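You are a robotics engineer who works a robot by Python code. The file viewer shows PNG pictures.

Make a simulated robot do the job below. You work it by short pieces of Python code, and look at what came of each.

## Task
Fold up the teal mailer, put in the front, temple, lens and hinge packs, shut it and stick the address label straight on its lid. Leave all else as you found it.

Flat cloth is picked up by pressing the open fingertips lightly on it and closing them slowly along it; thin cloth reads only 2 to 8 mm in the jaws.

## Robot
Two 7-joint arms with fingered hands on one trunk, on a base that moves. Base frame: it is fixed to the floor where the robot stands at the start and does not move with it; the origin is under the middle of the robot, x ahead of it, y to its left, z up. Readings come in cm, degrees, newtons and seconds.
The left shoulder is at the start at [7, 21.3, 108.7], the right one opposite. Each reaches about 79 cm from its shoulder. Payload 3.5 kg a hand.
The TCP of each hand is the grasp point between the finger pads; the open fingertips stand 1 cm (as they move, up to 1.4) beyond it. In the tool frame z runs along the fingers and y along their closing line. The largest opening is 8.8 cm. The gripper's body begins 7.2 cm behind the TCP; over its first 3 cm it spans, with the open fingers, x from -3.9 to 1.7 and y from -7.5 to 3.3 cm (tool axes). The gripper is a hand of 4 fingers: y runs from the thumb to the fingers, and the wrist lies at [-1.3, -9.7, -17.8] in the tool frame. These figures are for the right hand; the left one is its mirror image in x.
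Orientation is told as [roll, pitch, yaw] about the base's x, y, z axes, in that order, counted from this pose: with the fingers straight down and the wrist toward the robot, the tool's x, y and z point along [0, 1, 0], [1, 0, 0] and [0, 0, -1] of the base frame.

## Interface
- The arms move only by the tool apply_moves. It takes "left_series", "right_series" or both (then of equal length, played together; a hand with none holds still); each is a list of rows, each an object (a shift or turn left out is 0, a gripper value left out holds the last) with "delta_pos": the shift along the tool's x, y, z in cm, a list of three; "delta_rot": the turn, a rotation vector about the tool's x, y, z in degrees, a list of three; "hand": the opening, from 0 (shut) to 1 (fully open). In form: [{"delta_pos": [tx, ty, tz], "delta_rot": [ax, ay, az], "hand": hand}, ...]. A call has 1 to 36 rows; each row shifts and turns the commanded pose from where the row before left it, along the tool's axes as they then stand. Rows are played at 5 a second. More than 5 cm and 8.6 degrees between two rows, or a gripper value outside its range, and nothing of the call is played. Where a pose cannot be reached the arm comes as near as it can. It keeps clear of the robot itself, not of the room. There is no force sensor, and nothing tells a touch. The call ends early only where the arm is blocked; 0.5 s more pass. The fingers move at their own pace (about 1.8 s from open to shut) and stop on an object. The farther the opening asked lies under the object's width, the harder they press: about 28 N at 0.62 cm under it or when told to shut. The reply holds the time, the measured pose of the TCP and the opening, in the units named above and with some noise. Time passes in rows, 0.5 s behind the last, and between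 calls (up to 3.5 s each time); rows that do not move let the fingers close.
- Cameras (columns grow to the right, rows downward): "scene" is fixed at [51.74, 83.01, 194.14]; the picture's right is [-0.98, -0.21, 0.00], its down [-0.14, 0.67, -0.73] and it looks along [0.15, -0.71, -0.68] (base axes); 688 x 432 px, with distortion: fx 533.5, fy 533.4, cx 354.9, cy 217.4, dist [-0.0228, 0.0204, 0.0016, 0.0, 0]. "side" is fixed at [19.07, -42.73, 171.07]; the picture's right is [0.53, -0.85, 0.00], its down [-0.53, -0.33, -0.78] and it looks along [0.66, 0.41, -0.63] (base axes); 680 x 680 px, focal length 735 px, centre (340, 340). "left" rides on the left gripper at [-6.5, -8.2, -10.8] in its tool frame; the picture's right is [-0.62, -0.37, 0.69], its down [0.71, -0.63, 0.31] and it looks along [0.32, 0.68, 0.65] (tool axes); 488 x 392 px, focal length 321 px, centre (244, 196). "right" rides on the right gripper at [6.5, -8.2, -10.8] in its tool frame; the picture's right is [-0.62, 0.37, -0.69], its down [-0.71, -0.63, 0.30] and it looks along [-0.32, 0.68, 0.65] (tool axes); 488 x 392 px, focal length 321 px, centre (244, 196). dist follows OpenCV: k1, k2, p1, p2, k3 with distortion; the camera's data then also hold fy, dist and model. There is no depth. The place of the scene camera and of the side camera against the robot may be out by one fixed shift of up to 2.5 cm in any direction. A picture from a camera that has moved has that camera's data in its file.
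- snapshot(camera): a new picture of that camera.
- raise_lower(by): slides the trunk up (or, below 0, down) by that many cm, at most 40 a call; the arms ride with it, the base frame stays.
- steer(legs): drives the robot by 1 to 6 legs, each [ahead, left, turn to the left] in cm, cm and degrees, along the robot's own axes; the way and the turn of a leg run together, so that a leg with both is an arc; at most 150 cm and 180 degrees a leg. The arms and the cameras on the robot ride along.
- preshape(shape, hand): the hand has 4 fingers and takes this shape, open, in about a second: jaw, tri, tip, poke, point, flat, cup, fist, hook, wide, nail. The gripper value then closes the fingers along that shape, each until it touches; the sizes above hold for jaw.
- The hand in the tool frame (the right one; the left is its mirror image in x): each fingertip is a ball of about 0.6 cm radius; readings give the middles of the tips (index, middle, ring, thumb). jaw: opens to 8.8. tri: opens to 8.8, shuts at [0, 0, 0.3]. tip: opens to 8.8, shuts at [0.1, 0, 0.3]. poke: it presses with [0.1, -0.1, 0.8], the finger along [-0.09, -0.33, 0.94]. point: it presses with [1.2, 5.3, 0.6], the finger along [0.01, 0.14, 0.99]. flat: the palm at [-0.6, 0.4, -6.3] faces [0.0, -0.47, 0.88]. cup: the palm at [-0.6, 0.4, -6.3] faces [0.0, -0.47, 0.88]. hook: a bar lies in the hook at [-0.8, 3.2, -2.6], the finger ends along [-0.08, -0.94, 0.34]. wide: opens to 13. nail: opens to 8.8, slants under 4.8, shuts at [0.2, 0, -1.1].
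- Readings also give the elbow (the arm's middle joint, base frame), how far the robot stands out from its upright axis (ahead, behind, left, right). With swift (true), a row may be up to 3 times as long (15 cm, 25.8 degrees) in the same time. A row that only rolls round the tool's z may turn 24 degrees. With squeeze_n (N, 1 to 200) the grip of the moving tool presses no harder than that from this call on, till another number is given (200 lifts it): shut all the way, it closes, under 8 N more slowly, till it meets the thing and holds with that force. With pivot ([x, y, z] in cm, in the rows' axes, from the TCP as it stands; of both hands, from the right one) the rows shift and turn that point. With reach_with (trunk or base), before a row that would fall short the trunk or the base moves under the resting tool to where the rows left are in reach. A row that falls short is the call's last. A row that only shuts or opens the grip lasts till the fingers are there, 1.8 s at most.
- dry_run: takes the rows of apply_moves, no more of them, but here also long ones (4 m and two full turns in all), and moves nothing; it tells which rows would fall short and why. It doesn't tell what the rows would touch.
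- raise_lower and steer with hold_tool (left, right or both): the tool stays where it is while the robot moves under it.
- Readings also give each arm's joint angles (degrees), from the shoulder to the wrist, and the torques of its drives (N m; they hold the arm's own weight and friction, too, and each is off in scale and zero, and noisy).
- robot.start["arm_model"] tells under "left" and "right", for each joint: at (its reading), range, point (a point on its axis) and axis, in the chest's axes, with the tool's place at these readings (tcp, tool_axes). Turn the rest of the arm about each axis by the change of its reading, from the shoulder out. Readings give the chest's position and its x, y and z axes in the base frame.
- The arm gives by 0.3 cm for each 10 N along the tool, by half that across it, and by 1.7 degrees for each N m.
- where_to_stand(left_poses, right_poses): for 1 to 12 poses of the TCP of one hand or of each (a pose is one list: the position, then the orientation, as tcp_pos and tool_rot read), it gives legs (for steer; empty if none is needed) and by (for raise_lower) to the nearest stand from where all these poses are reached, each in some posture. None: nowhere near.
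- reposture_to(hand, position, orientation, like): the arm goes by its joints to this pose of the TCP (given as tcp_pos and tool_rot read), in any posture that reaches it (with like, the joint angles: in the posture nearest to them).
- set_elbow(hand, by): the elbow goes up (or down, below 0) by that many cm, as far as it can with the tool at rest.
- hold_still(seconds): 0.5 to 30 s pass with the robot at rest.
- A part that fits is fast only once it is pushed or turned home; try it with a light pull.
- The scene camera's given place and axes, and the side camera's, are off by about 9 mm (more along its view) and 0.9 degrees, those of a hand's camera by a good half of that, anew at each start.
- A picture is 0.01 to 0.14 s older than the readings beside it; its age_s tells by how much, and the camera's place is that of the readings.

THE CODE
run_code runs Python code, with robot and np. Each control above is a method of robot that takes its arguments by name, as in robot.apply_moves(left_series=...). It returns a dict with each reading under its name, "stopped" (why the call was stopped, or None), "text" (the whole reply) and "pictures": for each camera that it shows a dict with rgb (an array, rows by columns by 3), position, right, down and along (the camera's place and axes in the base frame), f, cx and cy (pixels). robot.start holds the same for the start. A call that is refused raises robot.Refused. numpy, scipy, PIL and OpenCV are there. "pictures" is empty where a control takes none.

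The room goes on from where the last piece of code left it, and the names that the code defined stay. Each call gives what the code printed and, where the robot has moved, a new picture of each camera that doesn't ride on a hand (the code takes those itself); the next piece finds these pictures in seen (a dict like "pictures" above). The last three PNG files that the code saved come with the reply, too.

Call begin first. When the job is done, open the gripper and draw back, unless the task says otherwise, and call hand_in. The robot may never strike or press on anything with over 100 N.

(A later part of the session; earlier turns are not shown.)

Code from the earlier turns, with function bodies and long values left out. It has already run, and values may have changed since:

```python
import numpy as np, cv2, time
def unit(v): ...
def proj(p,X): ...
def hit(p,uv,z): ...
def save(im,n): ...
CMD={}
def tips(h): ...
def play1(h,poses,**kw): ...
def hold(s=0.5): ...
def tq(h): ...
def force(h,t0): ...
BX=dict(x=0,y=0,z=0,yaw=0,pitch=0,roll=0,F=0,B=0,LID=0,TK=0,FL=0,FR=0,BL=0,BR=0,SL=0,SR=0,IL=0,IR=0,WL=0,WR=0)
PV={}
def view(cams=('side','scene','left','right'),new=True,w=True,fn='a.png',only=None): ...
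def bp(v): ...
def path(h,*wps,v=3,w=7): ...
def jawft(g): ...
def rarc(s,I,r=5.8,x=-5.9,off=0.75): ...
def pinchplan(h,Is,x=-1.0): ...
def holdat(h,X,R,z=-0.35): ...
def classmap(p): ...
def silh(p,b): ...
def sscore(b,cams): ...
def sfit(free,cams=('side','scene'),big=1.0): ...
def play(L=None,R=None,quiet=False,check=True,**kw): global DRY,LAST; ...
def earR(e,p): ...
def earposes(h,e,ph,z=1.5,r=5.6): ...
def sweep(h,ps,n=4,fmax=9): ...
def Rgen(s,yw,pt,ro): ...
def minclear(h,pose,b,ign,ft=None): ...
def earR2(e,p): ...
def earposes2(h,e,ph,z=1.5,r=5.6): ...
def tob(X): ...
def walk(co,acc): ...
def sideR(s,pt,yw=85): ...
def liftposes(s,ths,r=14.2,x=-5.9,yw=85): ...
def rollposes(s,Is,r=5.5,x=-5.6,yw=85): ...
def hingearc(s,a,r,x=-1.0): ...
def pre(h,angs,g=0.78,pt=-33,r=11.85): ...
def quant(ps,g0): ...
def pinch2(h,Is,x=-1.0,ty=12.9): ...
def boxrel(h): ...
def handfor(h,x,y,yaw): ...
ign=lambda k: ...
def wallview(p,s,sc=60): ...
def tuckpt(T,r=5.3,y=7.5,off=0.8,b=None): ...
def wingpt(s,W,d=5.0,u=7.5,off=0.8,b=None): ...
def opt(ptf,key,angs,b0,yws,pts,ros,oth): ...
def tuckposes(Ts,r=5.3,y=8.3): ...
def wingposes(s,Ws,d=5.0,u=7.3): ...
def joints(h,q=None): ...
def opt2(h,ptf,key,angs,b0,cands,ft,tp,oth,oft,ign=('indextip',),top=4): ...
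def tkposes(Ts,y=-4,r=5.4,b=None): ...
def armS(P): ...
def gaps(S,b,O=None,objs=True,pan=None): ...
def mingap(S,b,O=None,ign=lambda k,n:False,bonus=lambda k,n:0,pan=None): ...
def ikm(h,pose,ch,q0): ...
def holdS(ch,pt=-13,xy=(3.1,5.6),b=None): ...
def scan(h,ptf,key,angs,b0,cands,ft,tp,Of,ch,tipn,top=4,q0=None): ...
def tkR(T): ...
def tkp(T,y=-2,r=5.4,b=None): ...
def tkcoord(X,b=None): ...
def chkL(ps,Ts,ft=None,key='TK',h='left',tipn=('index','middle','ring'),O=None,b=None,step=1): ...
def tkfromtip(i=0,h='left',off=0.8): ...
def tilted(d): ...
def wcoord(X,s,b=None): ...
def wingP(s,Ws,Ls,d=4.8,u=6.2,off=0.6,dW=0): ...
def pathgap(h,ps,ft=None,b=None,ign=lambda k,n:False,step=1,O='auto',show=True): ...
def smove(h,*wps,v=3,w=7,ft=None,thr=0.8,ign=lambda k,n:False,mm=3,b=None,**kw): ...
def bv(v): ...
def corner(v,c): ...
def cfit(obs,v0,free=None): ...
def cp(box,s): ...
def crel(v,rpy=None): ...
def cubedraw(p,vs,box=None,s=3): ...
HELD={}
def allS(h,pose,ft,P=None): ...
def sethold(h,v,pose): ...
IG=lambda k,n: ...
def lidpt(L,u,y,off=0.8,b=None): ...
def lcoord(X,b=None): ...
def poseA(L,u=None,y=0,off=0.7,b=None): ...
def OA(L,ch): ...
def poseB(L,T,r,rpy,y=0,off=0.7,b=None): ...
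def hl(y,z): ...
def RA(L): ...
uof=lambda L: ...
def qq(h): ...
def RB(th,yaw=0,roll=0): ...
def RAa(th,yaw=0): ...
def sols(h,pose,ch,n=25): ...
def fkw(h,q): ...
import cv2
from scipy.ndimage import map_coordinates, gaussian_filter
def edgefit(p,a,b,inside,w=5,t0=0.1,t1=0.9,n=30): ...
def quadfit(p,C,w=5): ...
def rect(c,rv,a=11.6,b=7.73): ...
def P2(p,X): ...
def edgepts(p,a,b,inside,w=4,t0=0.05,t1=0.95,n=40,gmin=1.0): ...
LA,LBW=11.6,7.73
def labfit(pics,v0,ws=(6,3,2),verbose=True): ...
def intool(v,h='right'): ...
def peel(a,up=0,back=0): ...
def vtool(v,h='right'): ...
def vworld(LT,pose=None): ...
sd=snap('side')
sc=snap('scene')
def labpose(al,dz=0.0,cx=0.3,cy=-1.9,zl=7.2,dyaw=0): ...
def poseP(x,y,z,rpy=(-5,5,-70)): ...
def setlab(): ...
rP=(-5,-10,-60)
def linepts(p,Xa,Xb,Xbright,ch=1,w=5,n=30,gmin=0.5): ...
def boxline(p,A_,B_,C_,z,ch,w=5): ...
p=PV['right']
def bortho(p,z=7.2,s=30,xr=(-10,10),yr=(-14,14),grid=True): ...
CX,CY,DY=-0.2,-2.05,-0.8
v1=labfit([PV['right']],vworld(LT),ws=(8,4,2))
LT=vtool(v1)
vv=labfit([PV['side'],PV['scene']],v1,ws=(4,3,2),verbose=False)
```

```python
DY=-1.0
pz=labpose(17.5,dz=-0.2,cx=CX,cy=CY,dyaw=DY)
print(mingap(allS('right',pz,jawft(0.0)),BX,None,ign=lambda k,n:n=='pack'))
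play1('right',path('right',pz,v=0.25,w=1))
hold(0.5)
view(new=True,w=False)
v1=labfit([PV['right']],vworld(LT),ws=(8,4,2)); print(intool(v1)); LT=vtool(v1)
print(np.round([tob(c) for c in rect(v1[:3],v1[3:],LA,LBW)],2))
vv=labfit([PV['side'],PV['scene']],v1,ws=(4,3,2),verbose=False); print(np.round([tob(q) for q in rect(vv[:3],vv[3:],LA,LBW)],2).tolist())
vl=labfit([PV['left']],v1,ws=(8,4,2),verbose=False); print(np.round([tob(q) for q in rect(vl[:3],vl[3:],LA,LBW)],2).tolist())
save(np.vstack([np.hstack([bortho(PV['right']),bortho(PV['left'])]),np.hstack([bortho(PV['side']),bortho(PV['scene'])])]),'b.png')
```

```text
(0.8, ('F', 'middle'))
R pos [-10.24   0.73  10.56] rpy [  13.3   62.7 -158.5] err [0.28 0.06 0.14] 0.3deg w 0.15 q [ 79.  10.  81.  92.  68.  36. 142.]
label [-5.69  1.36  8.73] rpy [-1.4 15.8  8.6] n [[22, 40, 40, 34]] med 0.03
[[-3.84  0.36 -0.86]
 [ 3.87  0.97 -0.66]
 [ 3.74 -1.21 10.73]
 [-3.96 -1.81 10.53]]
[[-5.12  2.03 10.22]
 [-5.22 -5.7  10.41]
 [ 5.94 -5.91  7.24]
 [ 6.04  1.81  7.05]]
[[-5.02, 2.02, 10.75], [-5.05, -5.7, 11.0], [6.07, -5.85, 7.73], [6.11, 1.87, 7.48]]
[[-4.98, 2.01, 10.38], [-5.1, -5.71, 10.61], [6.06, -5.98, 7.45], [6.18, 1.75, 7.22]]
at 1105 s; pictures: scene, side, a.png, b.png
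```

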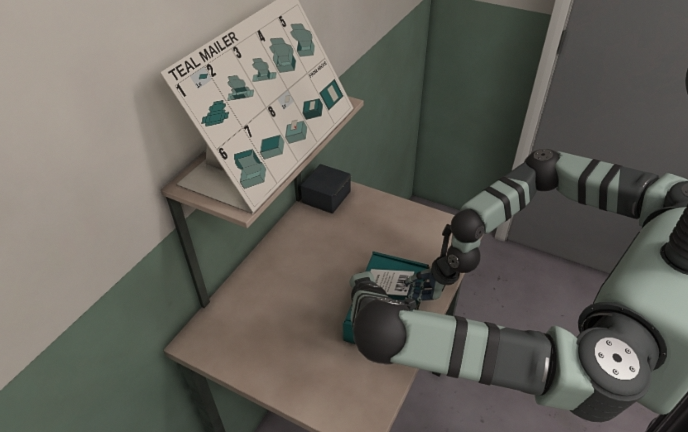

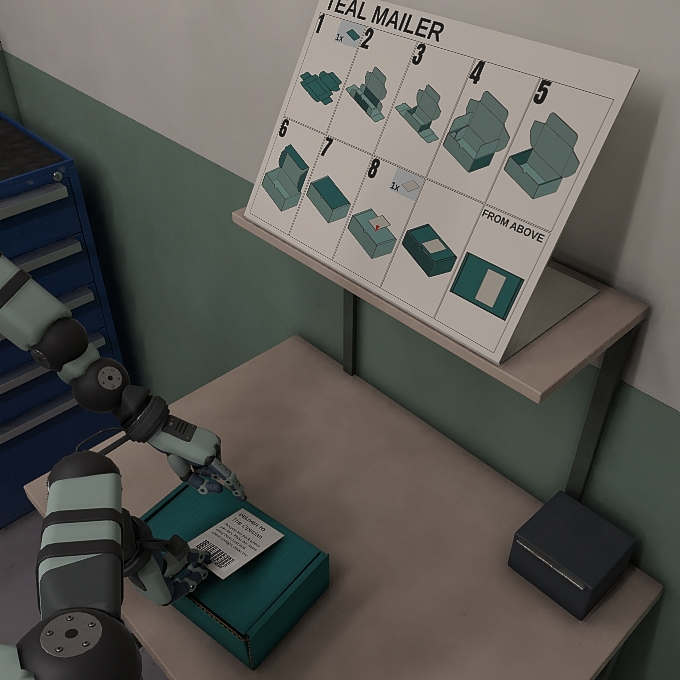

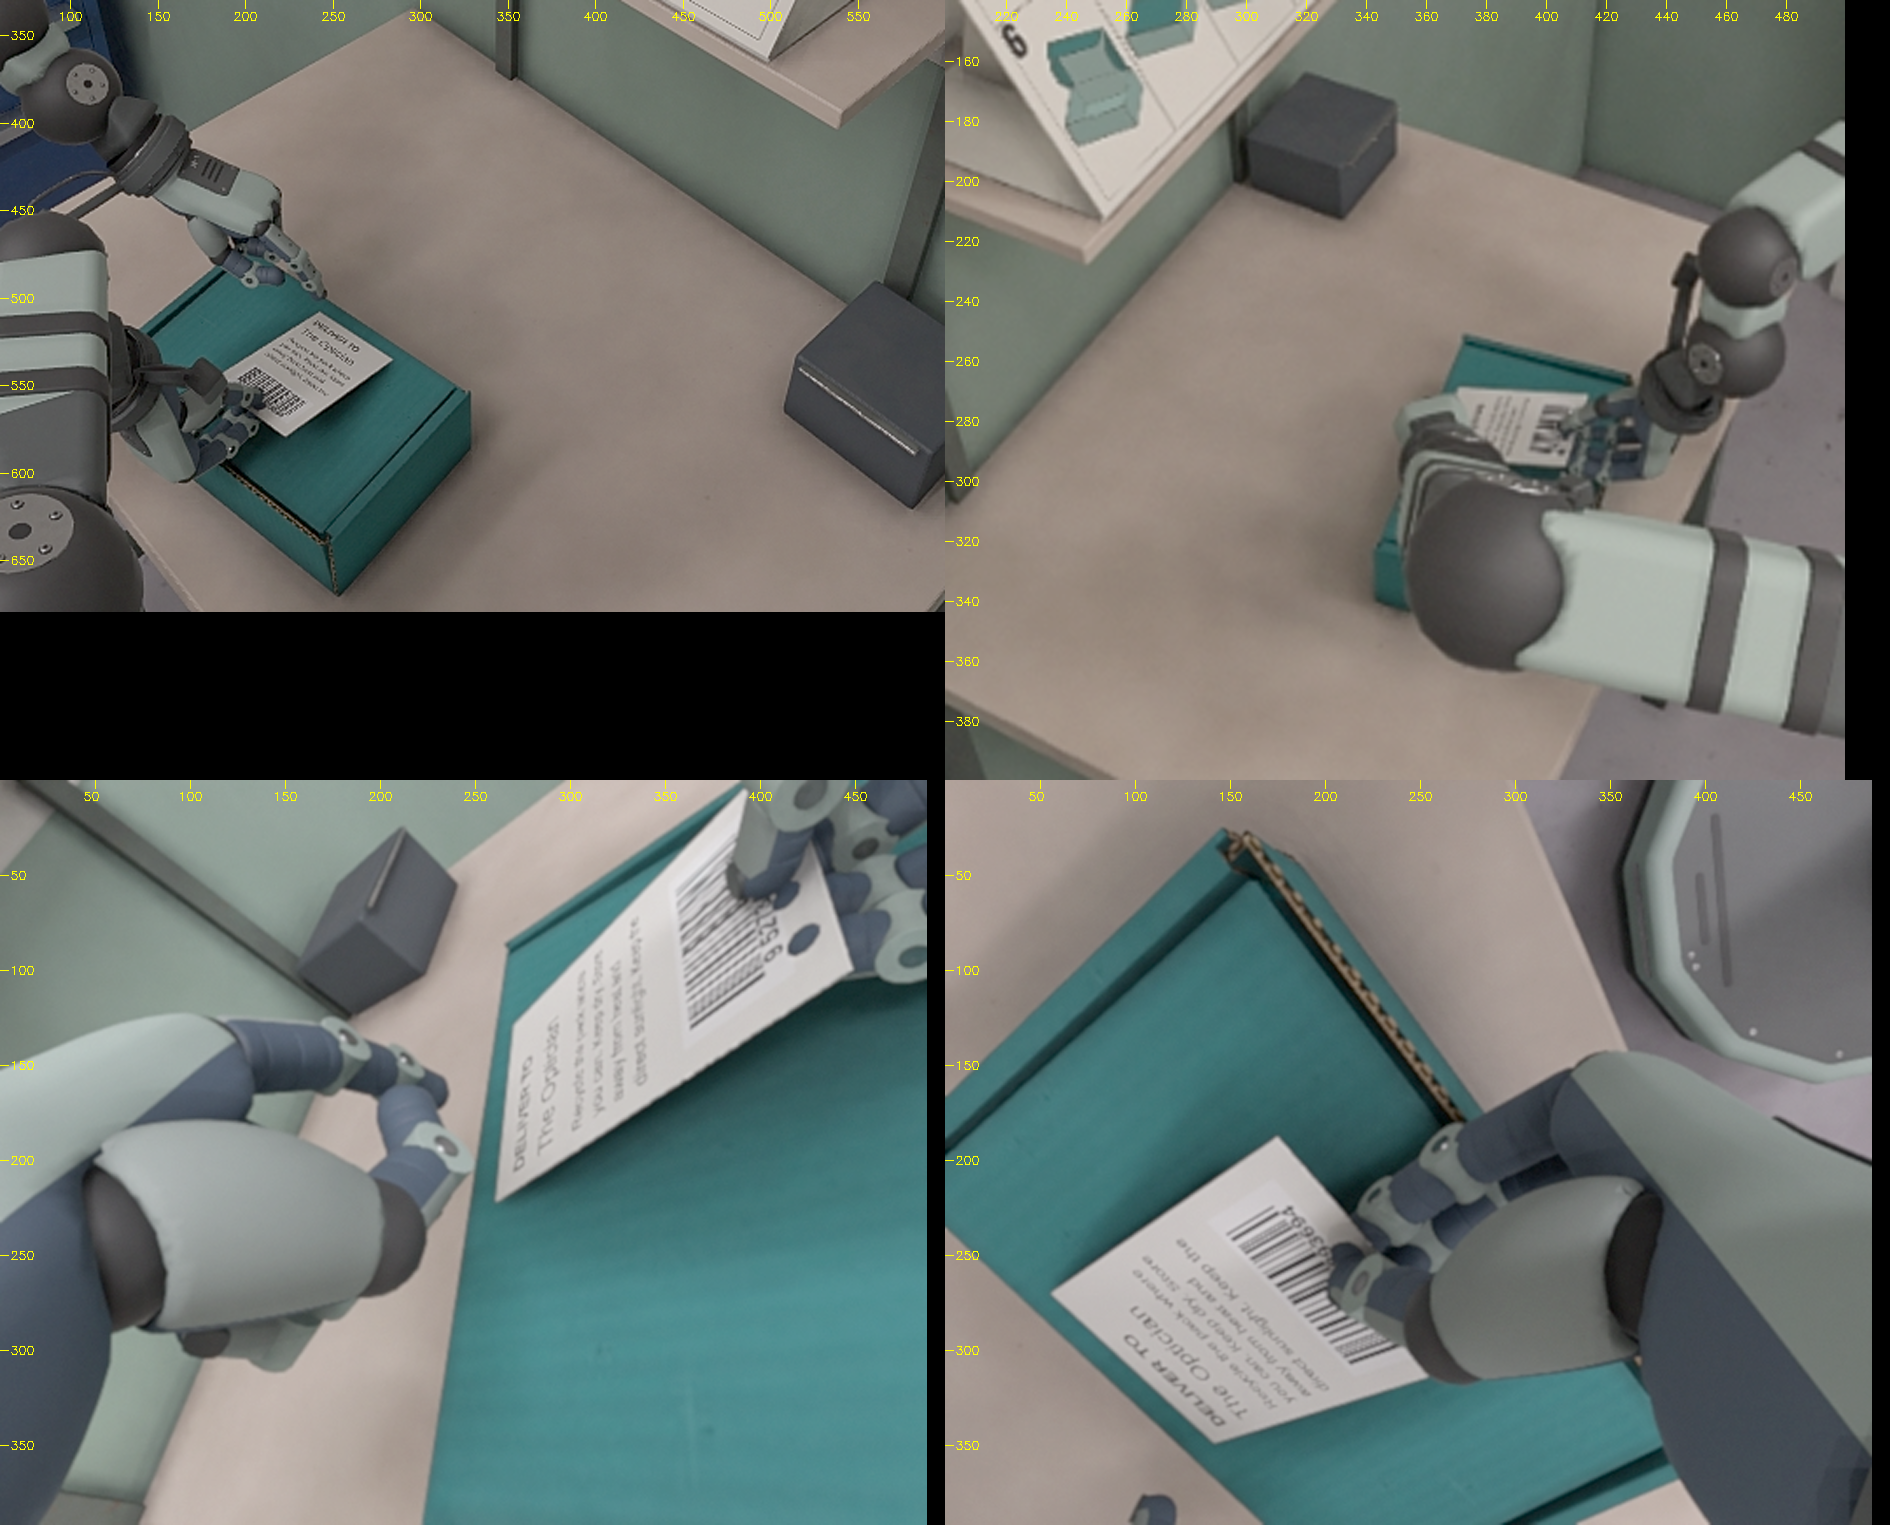

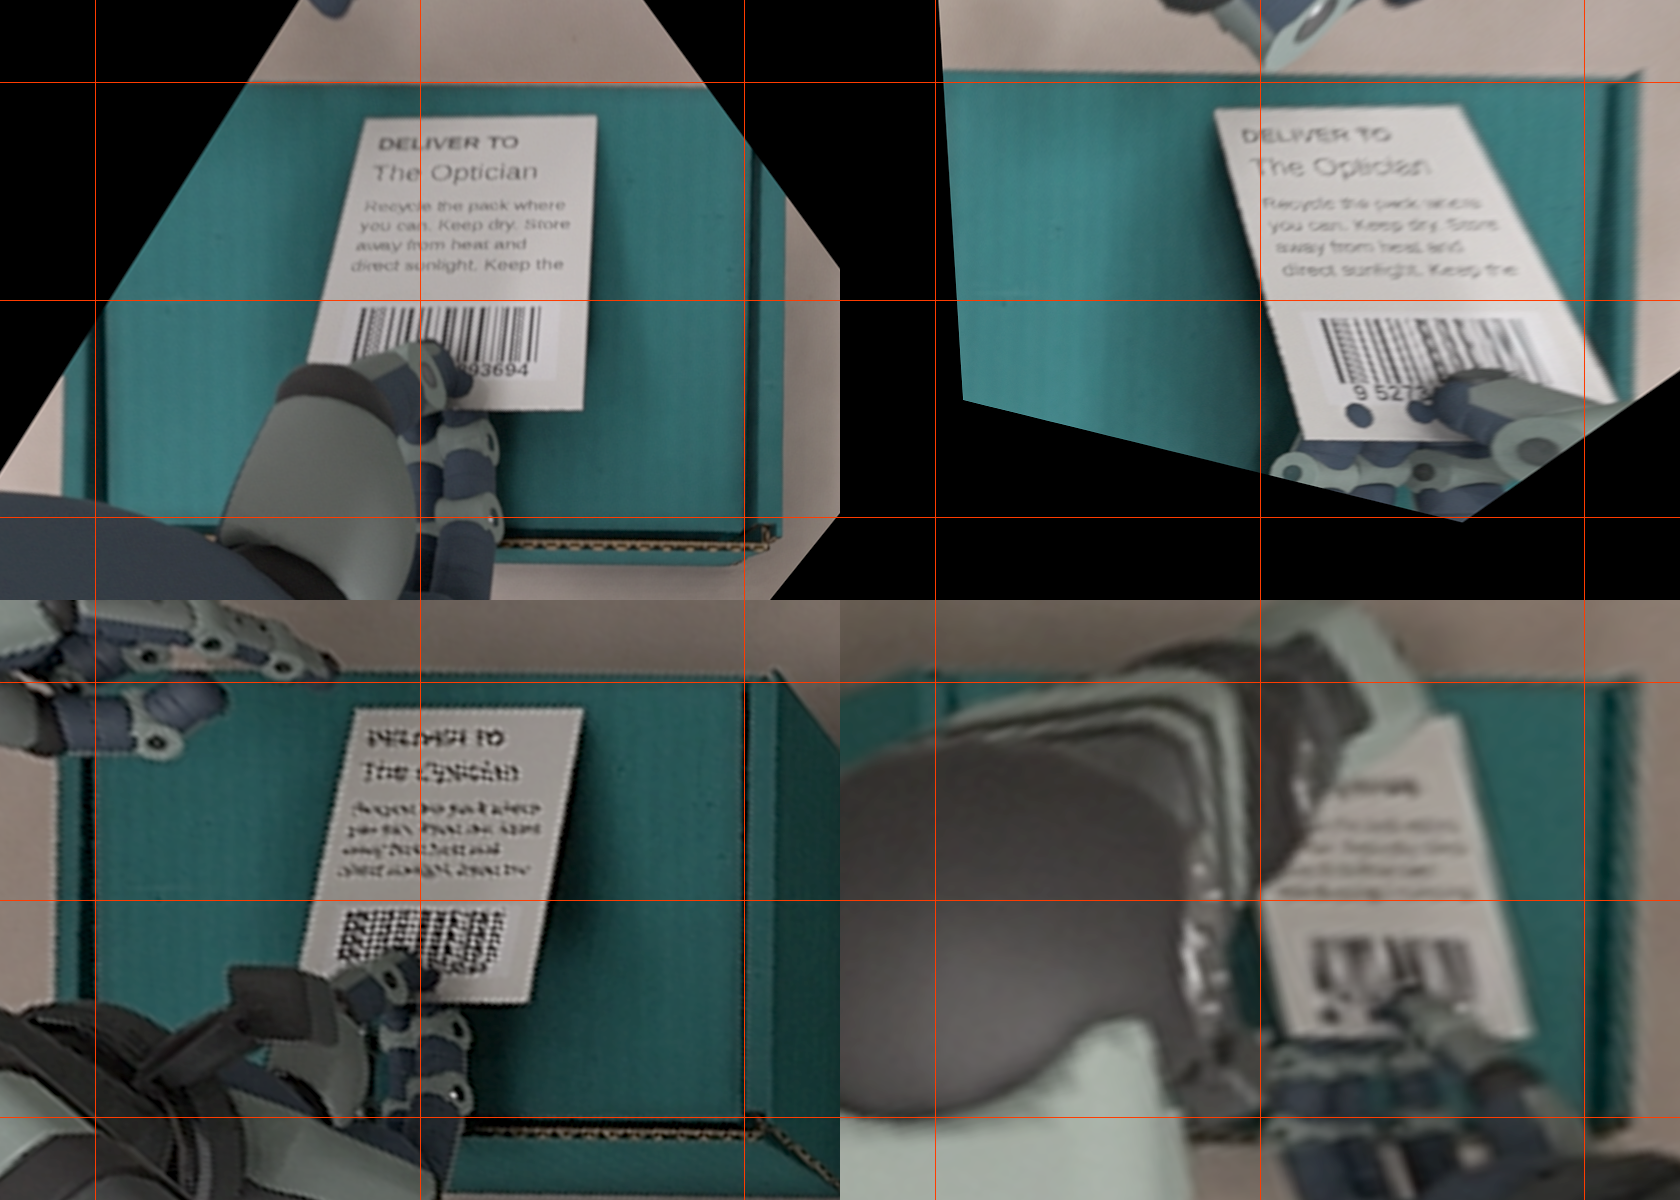

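```python
HELD.pop('right',None)
smove('left',poseP(5.2,-2.0,9.6,rP),ft='point',thr=0.8,v=1)
e=tob(tips('left')[0])-np.array([5.2,-2.0,9.6]); print(np.round(e,2))
tq0=tq('left')
play1('left',[poseP(5.2-e[0],-2.0-e[1],z,rP) for z in (9.3,9.0,8.7,8.4,8.2,8.0,7.85)])
hold(0.5)
print(np.round(tob(tips('left')[0]),2), force('left',tq0))
view(new=True,w=False)
v1=labfit([PV['right']],vworld(LT),ws=(8,4,2)); print(intool(v1)); LT=vtool(v1)
print(np.round([tob(c) for c in rect(v1[:3],v1[3:],LA,LBW)],2))
```

```text
left gap (1.53, ('LID', 'indextip'), 3) of 4 margin 53
L pos [-3.24  6.63  8.48] rpy [ -4.9 -10.2 -50.4] err [ 0.05 -0.07 -0.07] 0.2deg w 8.09 q [ 95.  28.  40.  88.  -2.   9. -66.]
[ 0.14 -0.2   0.02]
L pos [-3.41  6.91  7.08] rpy [ -4.9 -10.3 -50.4] err [0.06 0.05 0.28] 0.3deg w 0.01 q [ 93.  28.  40.  86.  -4.   9. -67.]
[ 5.08 -1.82  7.98] [ 0.96 -1.45  1.14]
label [-5.67  1.26  8.92] rpy [-0.2 15.8  8.4] n [[21, 40, 29, 30]] med 0.08
[[-3.68 -0.04 -1.05]
 [ 4.01  0.73 -0.85]
 [ 3.93 -1.44 10.54]
 [-3.76 -2.22 10.34]]
[[-5.09  1.94 10.49]
 [-5.25 -5.79 10.51]
 [ 5.91 -6.03  7.34]
 [ 6.07  1.7   7.32]]
at 1109 s; pictures: scene, side, a.png
```

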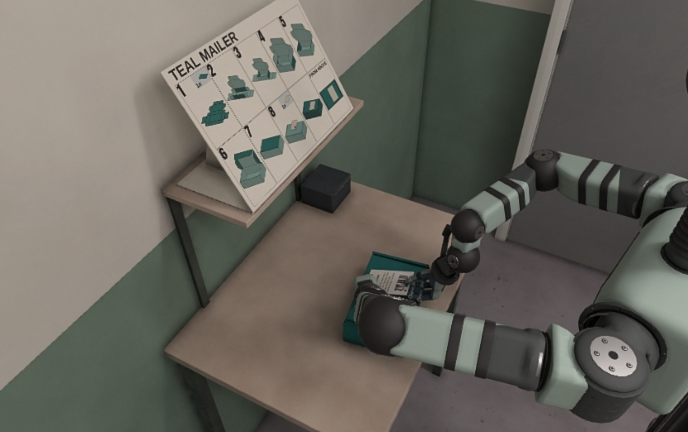

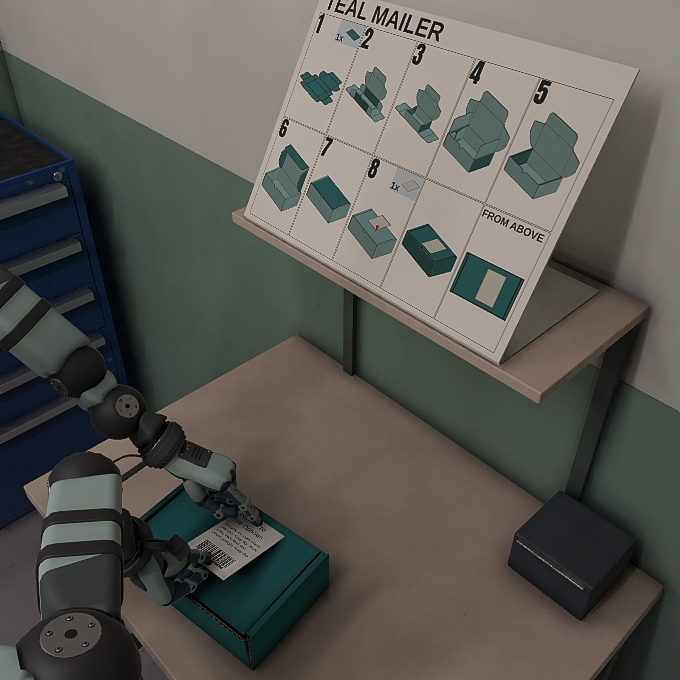

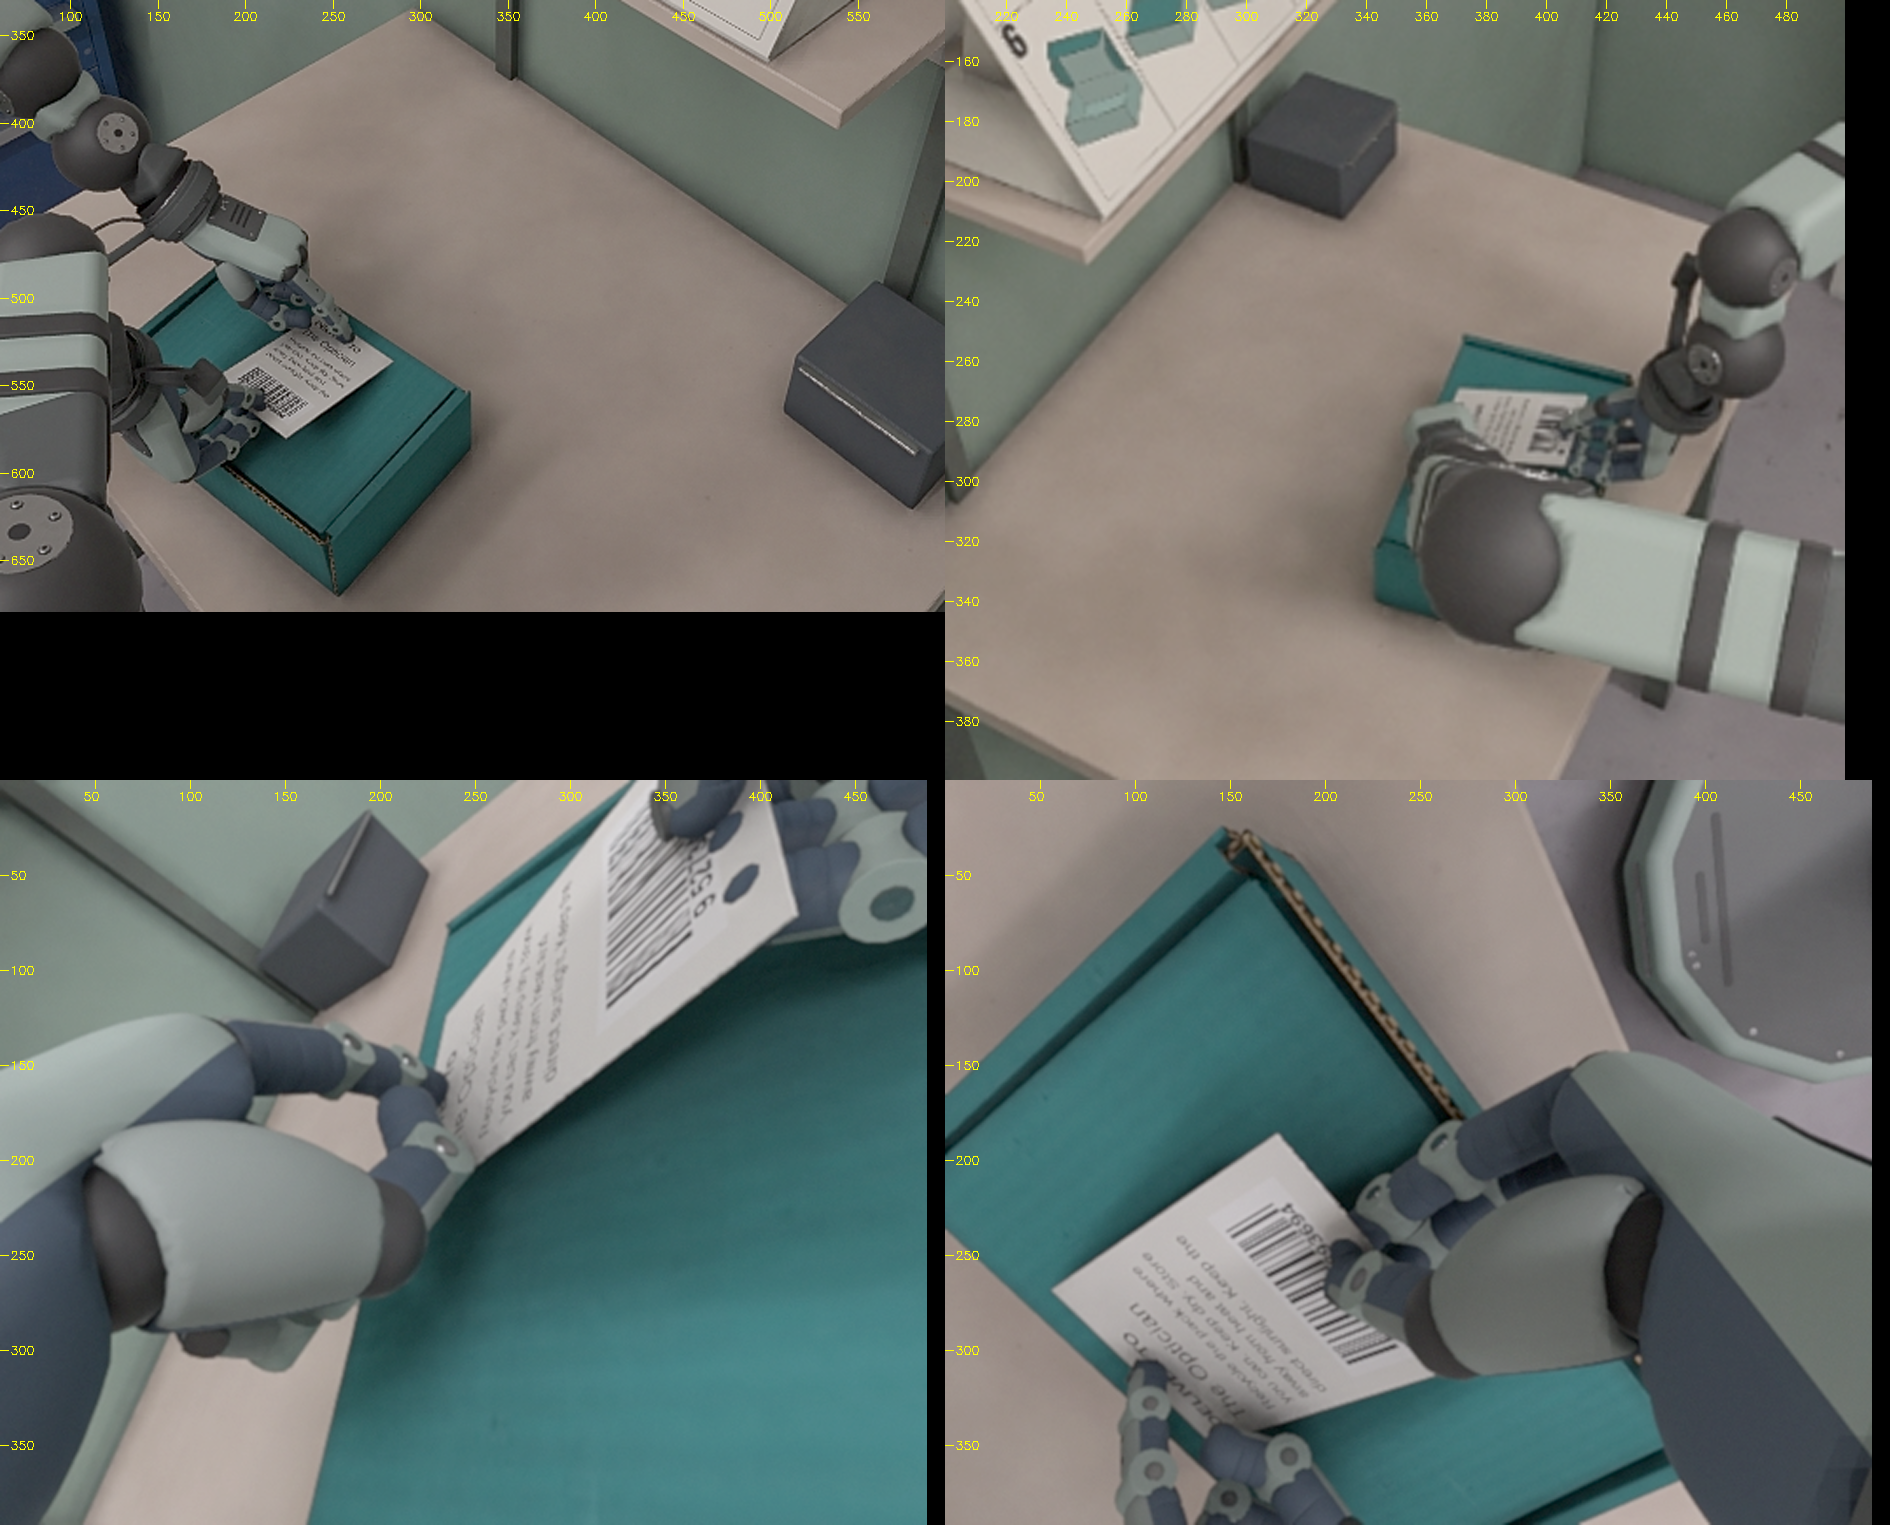

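```python
play1('left',[poseP(5.2-e[0],-2.0-e[1],z,rP) for z in (7.75,7.62)])
print(np.round(tob(tips('left')[0]),2), force('left',tq0))
t,R=[np.array(x) for x in CMD['right'][:2]]
play1('right',[(t+np.array([0,0,0.25*g/0.13]),R,g) for g in (0.045,0.09,0.13,0.13)])
hold(0.5)
view(new=True,w=False)
v1=labfit([PV['right']],v1,ws=(8,4,2)); print(intool(v1))
print(np.round([tob(c) for c in rect(v1[:3],v1[3:],LA,LBW)],2)); print(np.round([tob(q) for q in tips('right')],2))
```

```text
L pos [-3.37  7.04  6.94] rpy [ -5.  -10.4 -50.3] err [0.1  0.17 0.37] 0.4deg w 0.01 q [ 93.  28.  40.  86.  -4.   9. -67.]
[ 5.2  -1.9   7.94] [0.35 1.97 6.5 ]
R pos [-10.41   0.62  10.67] rpy [  13.2   62.6 -158.6] err [ 0.11 -0.04  0.  ] 0.3deg w 1.14 q [ 79.  10.  81.  92.  68.  36. 142.]
label [-5.67  1.3   8.78] rpy [-0.1 15.6  8.4] n [[29, 40, 29, 22]] med 0.09
[[-3.89  0.26 -0.67]
 [ 3.8   1.05 -0.46]
 [ 3.72 -1.19 10.92]
 [-3.97 -1.98 10.71]]
[[-5.08  1.99 10.33]
 [-5.25 -5.74 10.34]
 [ 5.92 -6.    7.23]
 [ 6.09  1.73  7.21]]
[[-4.56 -2.48  9.65]
 [-4.69 -1.16  9.6 ]
 [-4.77  0.44  9.53]
 [-3.92 -1.76 11.29]]
at 1112 s; pictures: scene, side, a.png
```

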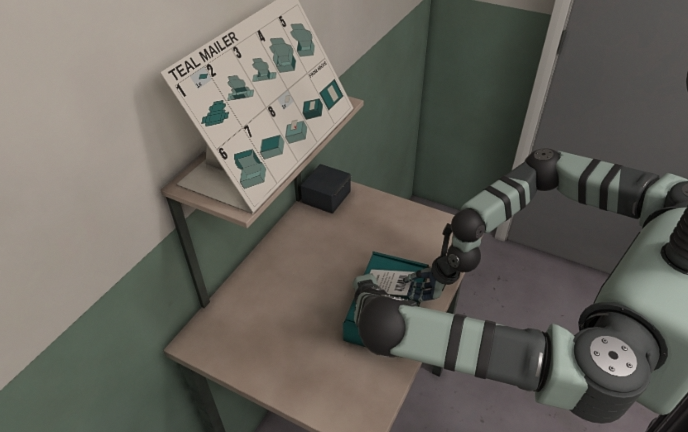

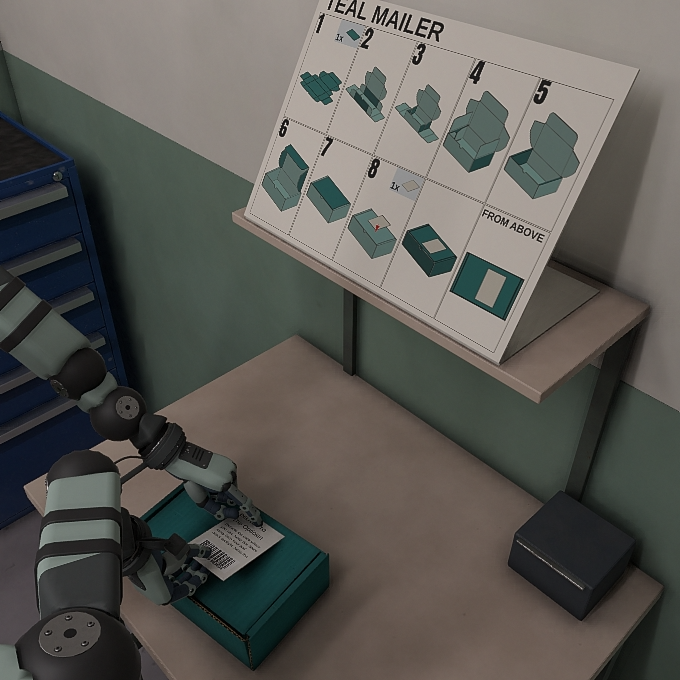

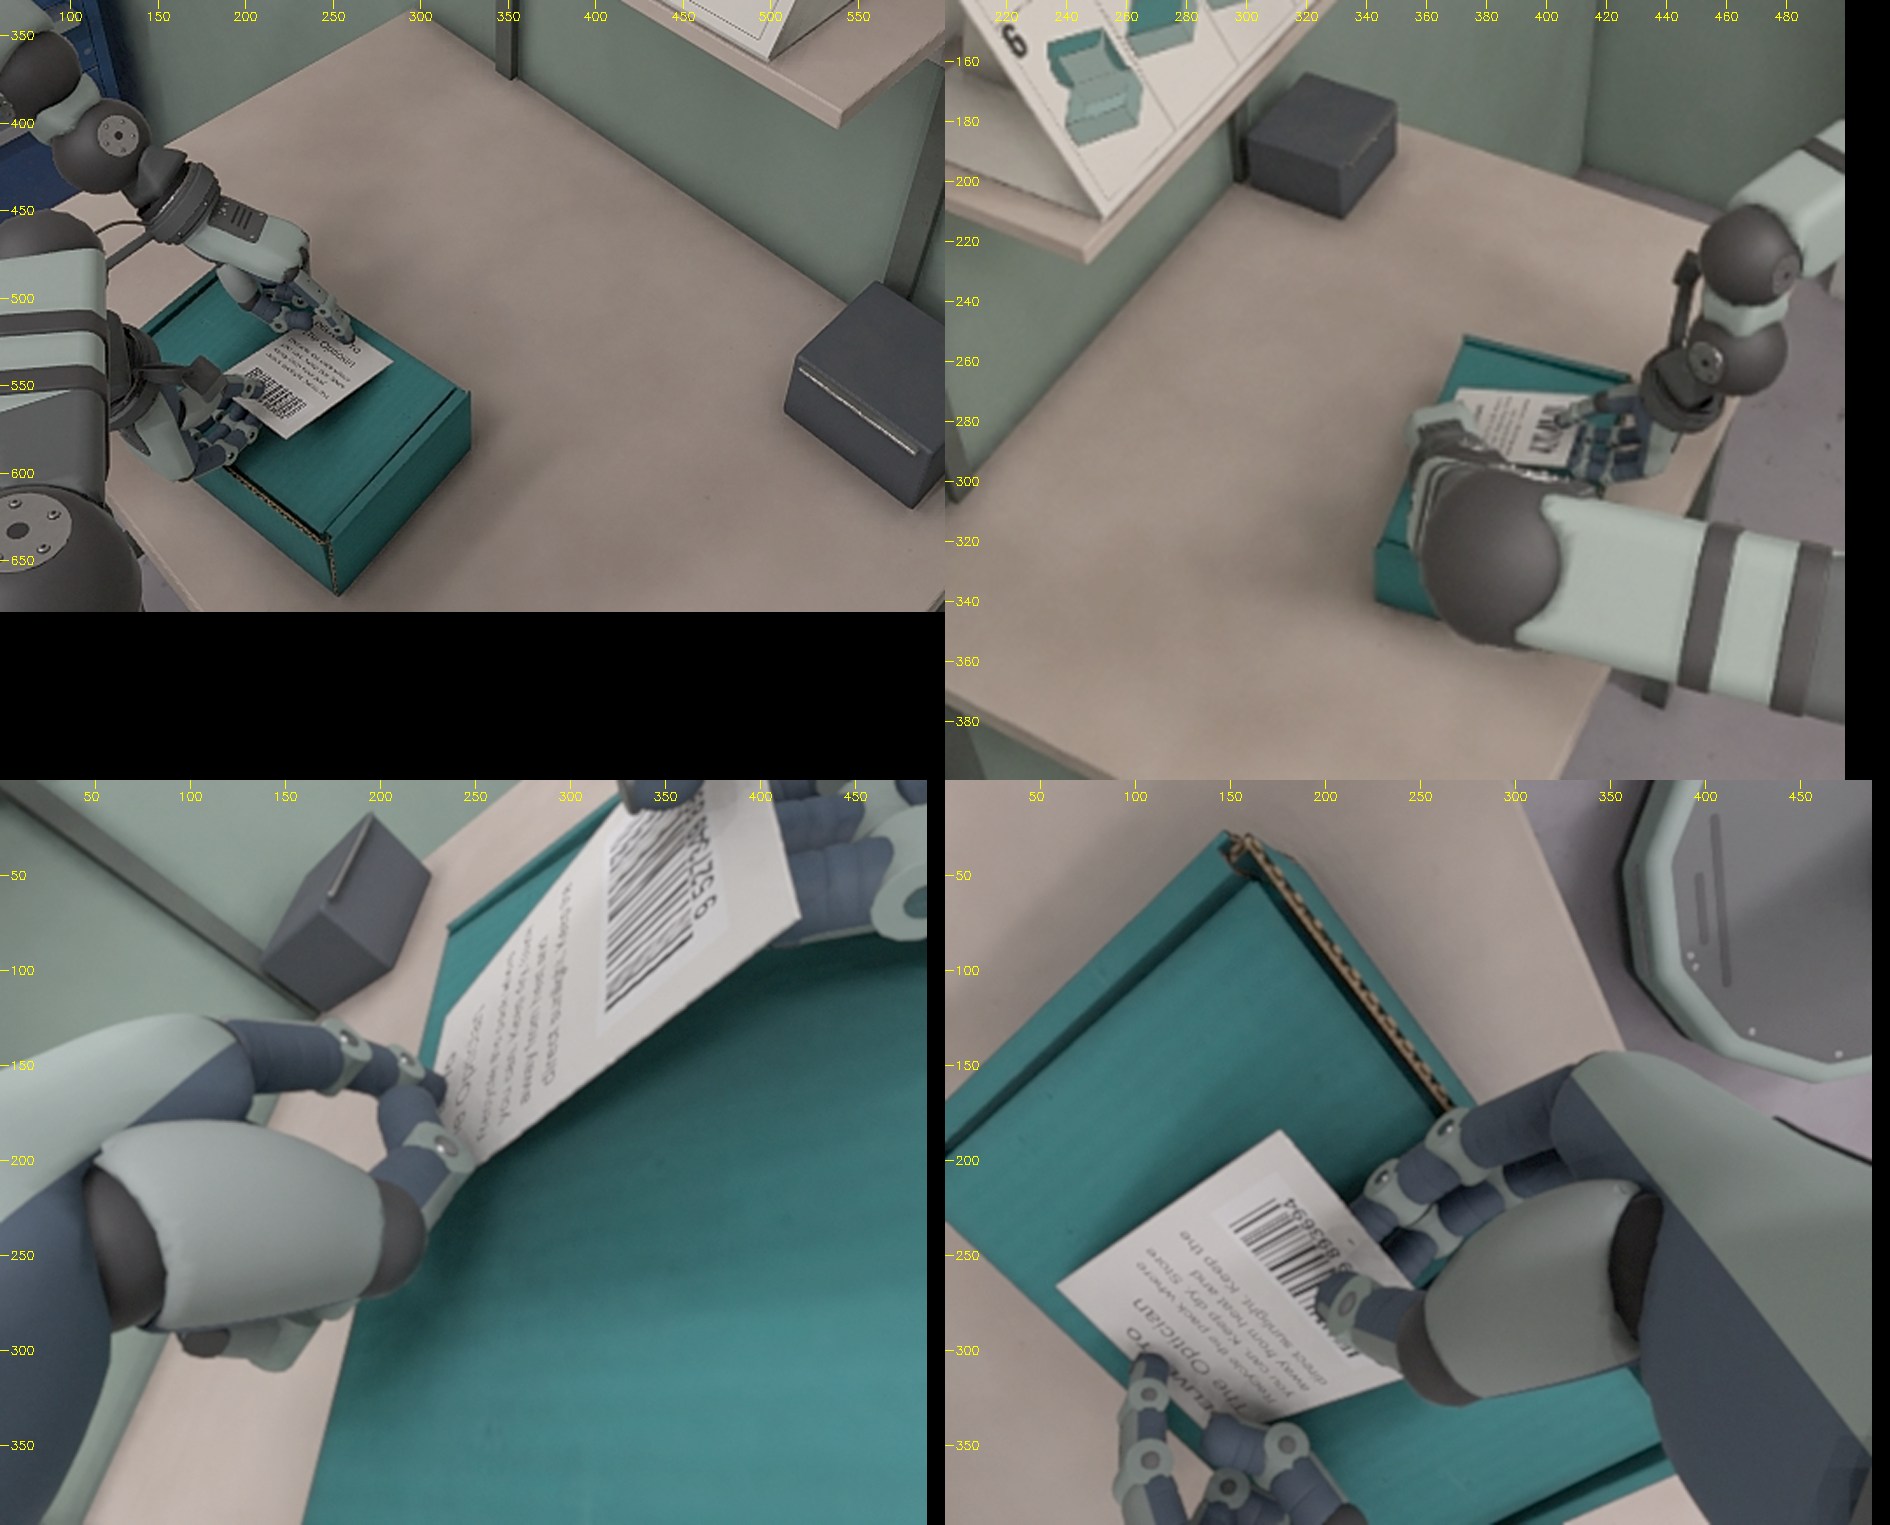

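```python
t,R=[np.array(x) for x in CMD['right'][:2]]
play1('right',[(t+bv([-d,0,0.06*d]),R) for d in np.arange(0.2,3.01,0.2)])
hold(0.5)
view(new=True,w=False)
print(np.round(tob(tips('left')[0]),2), force('left',tq0))
vf=np.r_[bp([0.2,-2.0,7.2]),0,0,np.radians(8.5)]
v1=labfit([PV['right']],vf,ws=(8,4,2))
print(np.round([tob(c) for c in rect(v1[:3],v1[3:],LA,LBW)],2))
save(np.vstack([np.hstack([bortho(PV['right']),bortho(PV['left'])]),np.hstack([bortho(PV['side']),bortho(PV['scene'])])]),'b.png')
```

```text
R pos [-13.42   0.11  10.85] rpy [  13.4   62.6 -158.8] err [ 0.05 -0.05  0.  ] 0.3deg w 1.11 q [ 79.  12.  80. 100.  72.  39. 150.]
[ 4.99 -1.95  7.68] [-0.28  0.26  2.61]
label [-6.04  1.27  6.93] rpy [-0.1 -1.5  9.2] n [[37, 40, 28, 25]] med 0.09
[[-5.72  1.94  6.76]
 [-5.79 -5.79  6.78]
 [ 5.81 -5.89  7.09]
 [ 5.88  1.84  7.07]]
at 1116 s; pictures: scene, side, a.png, b.png
```

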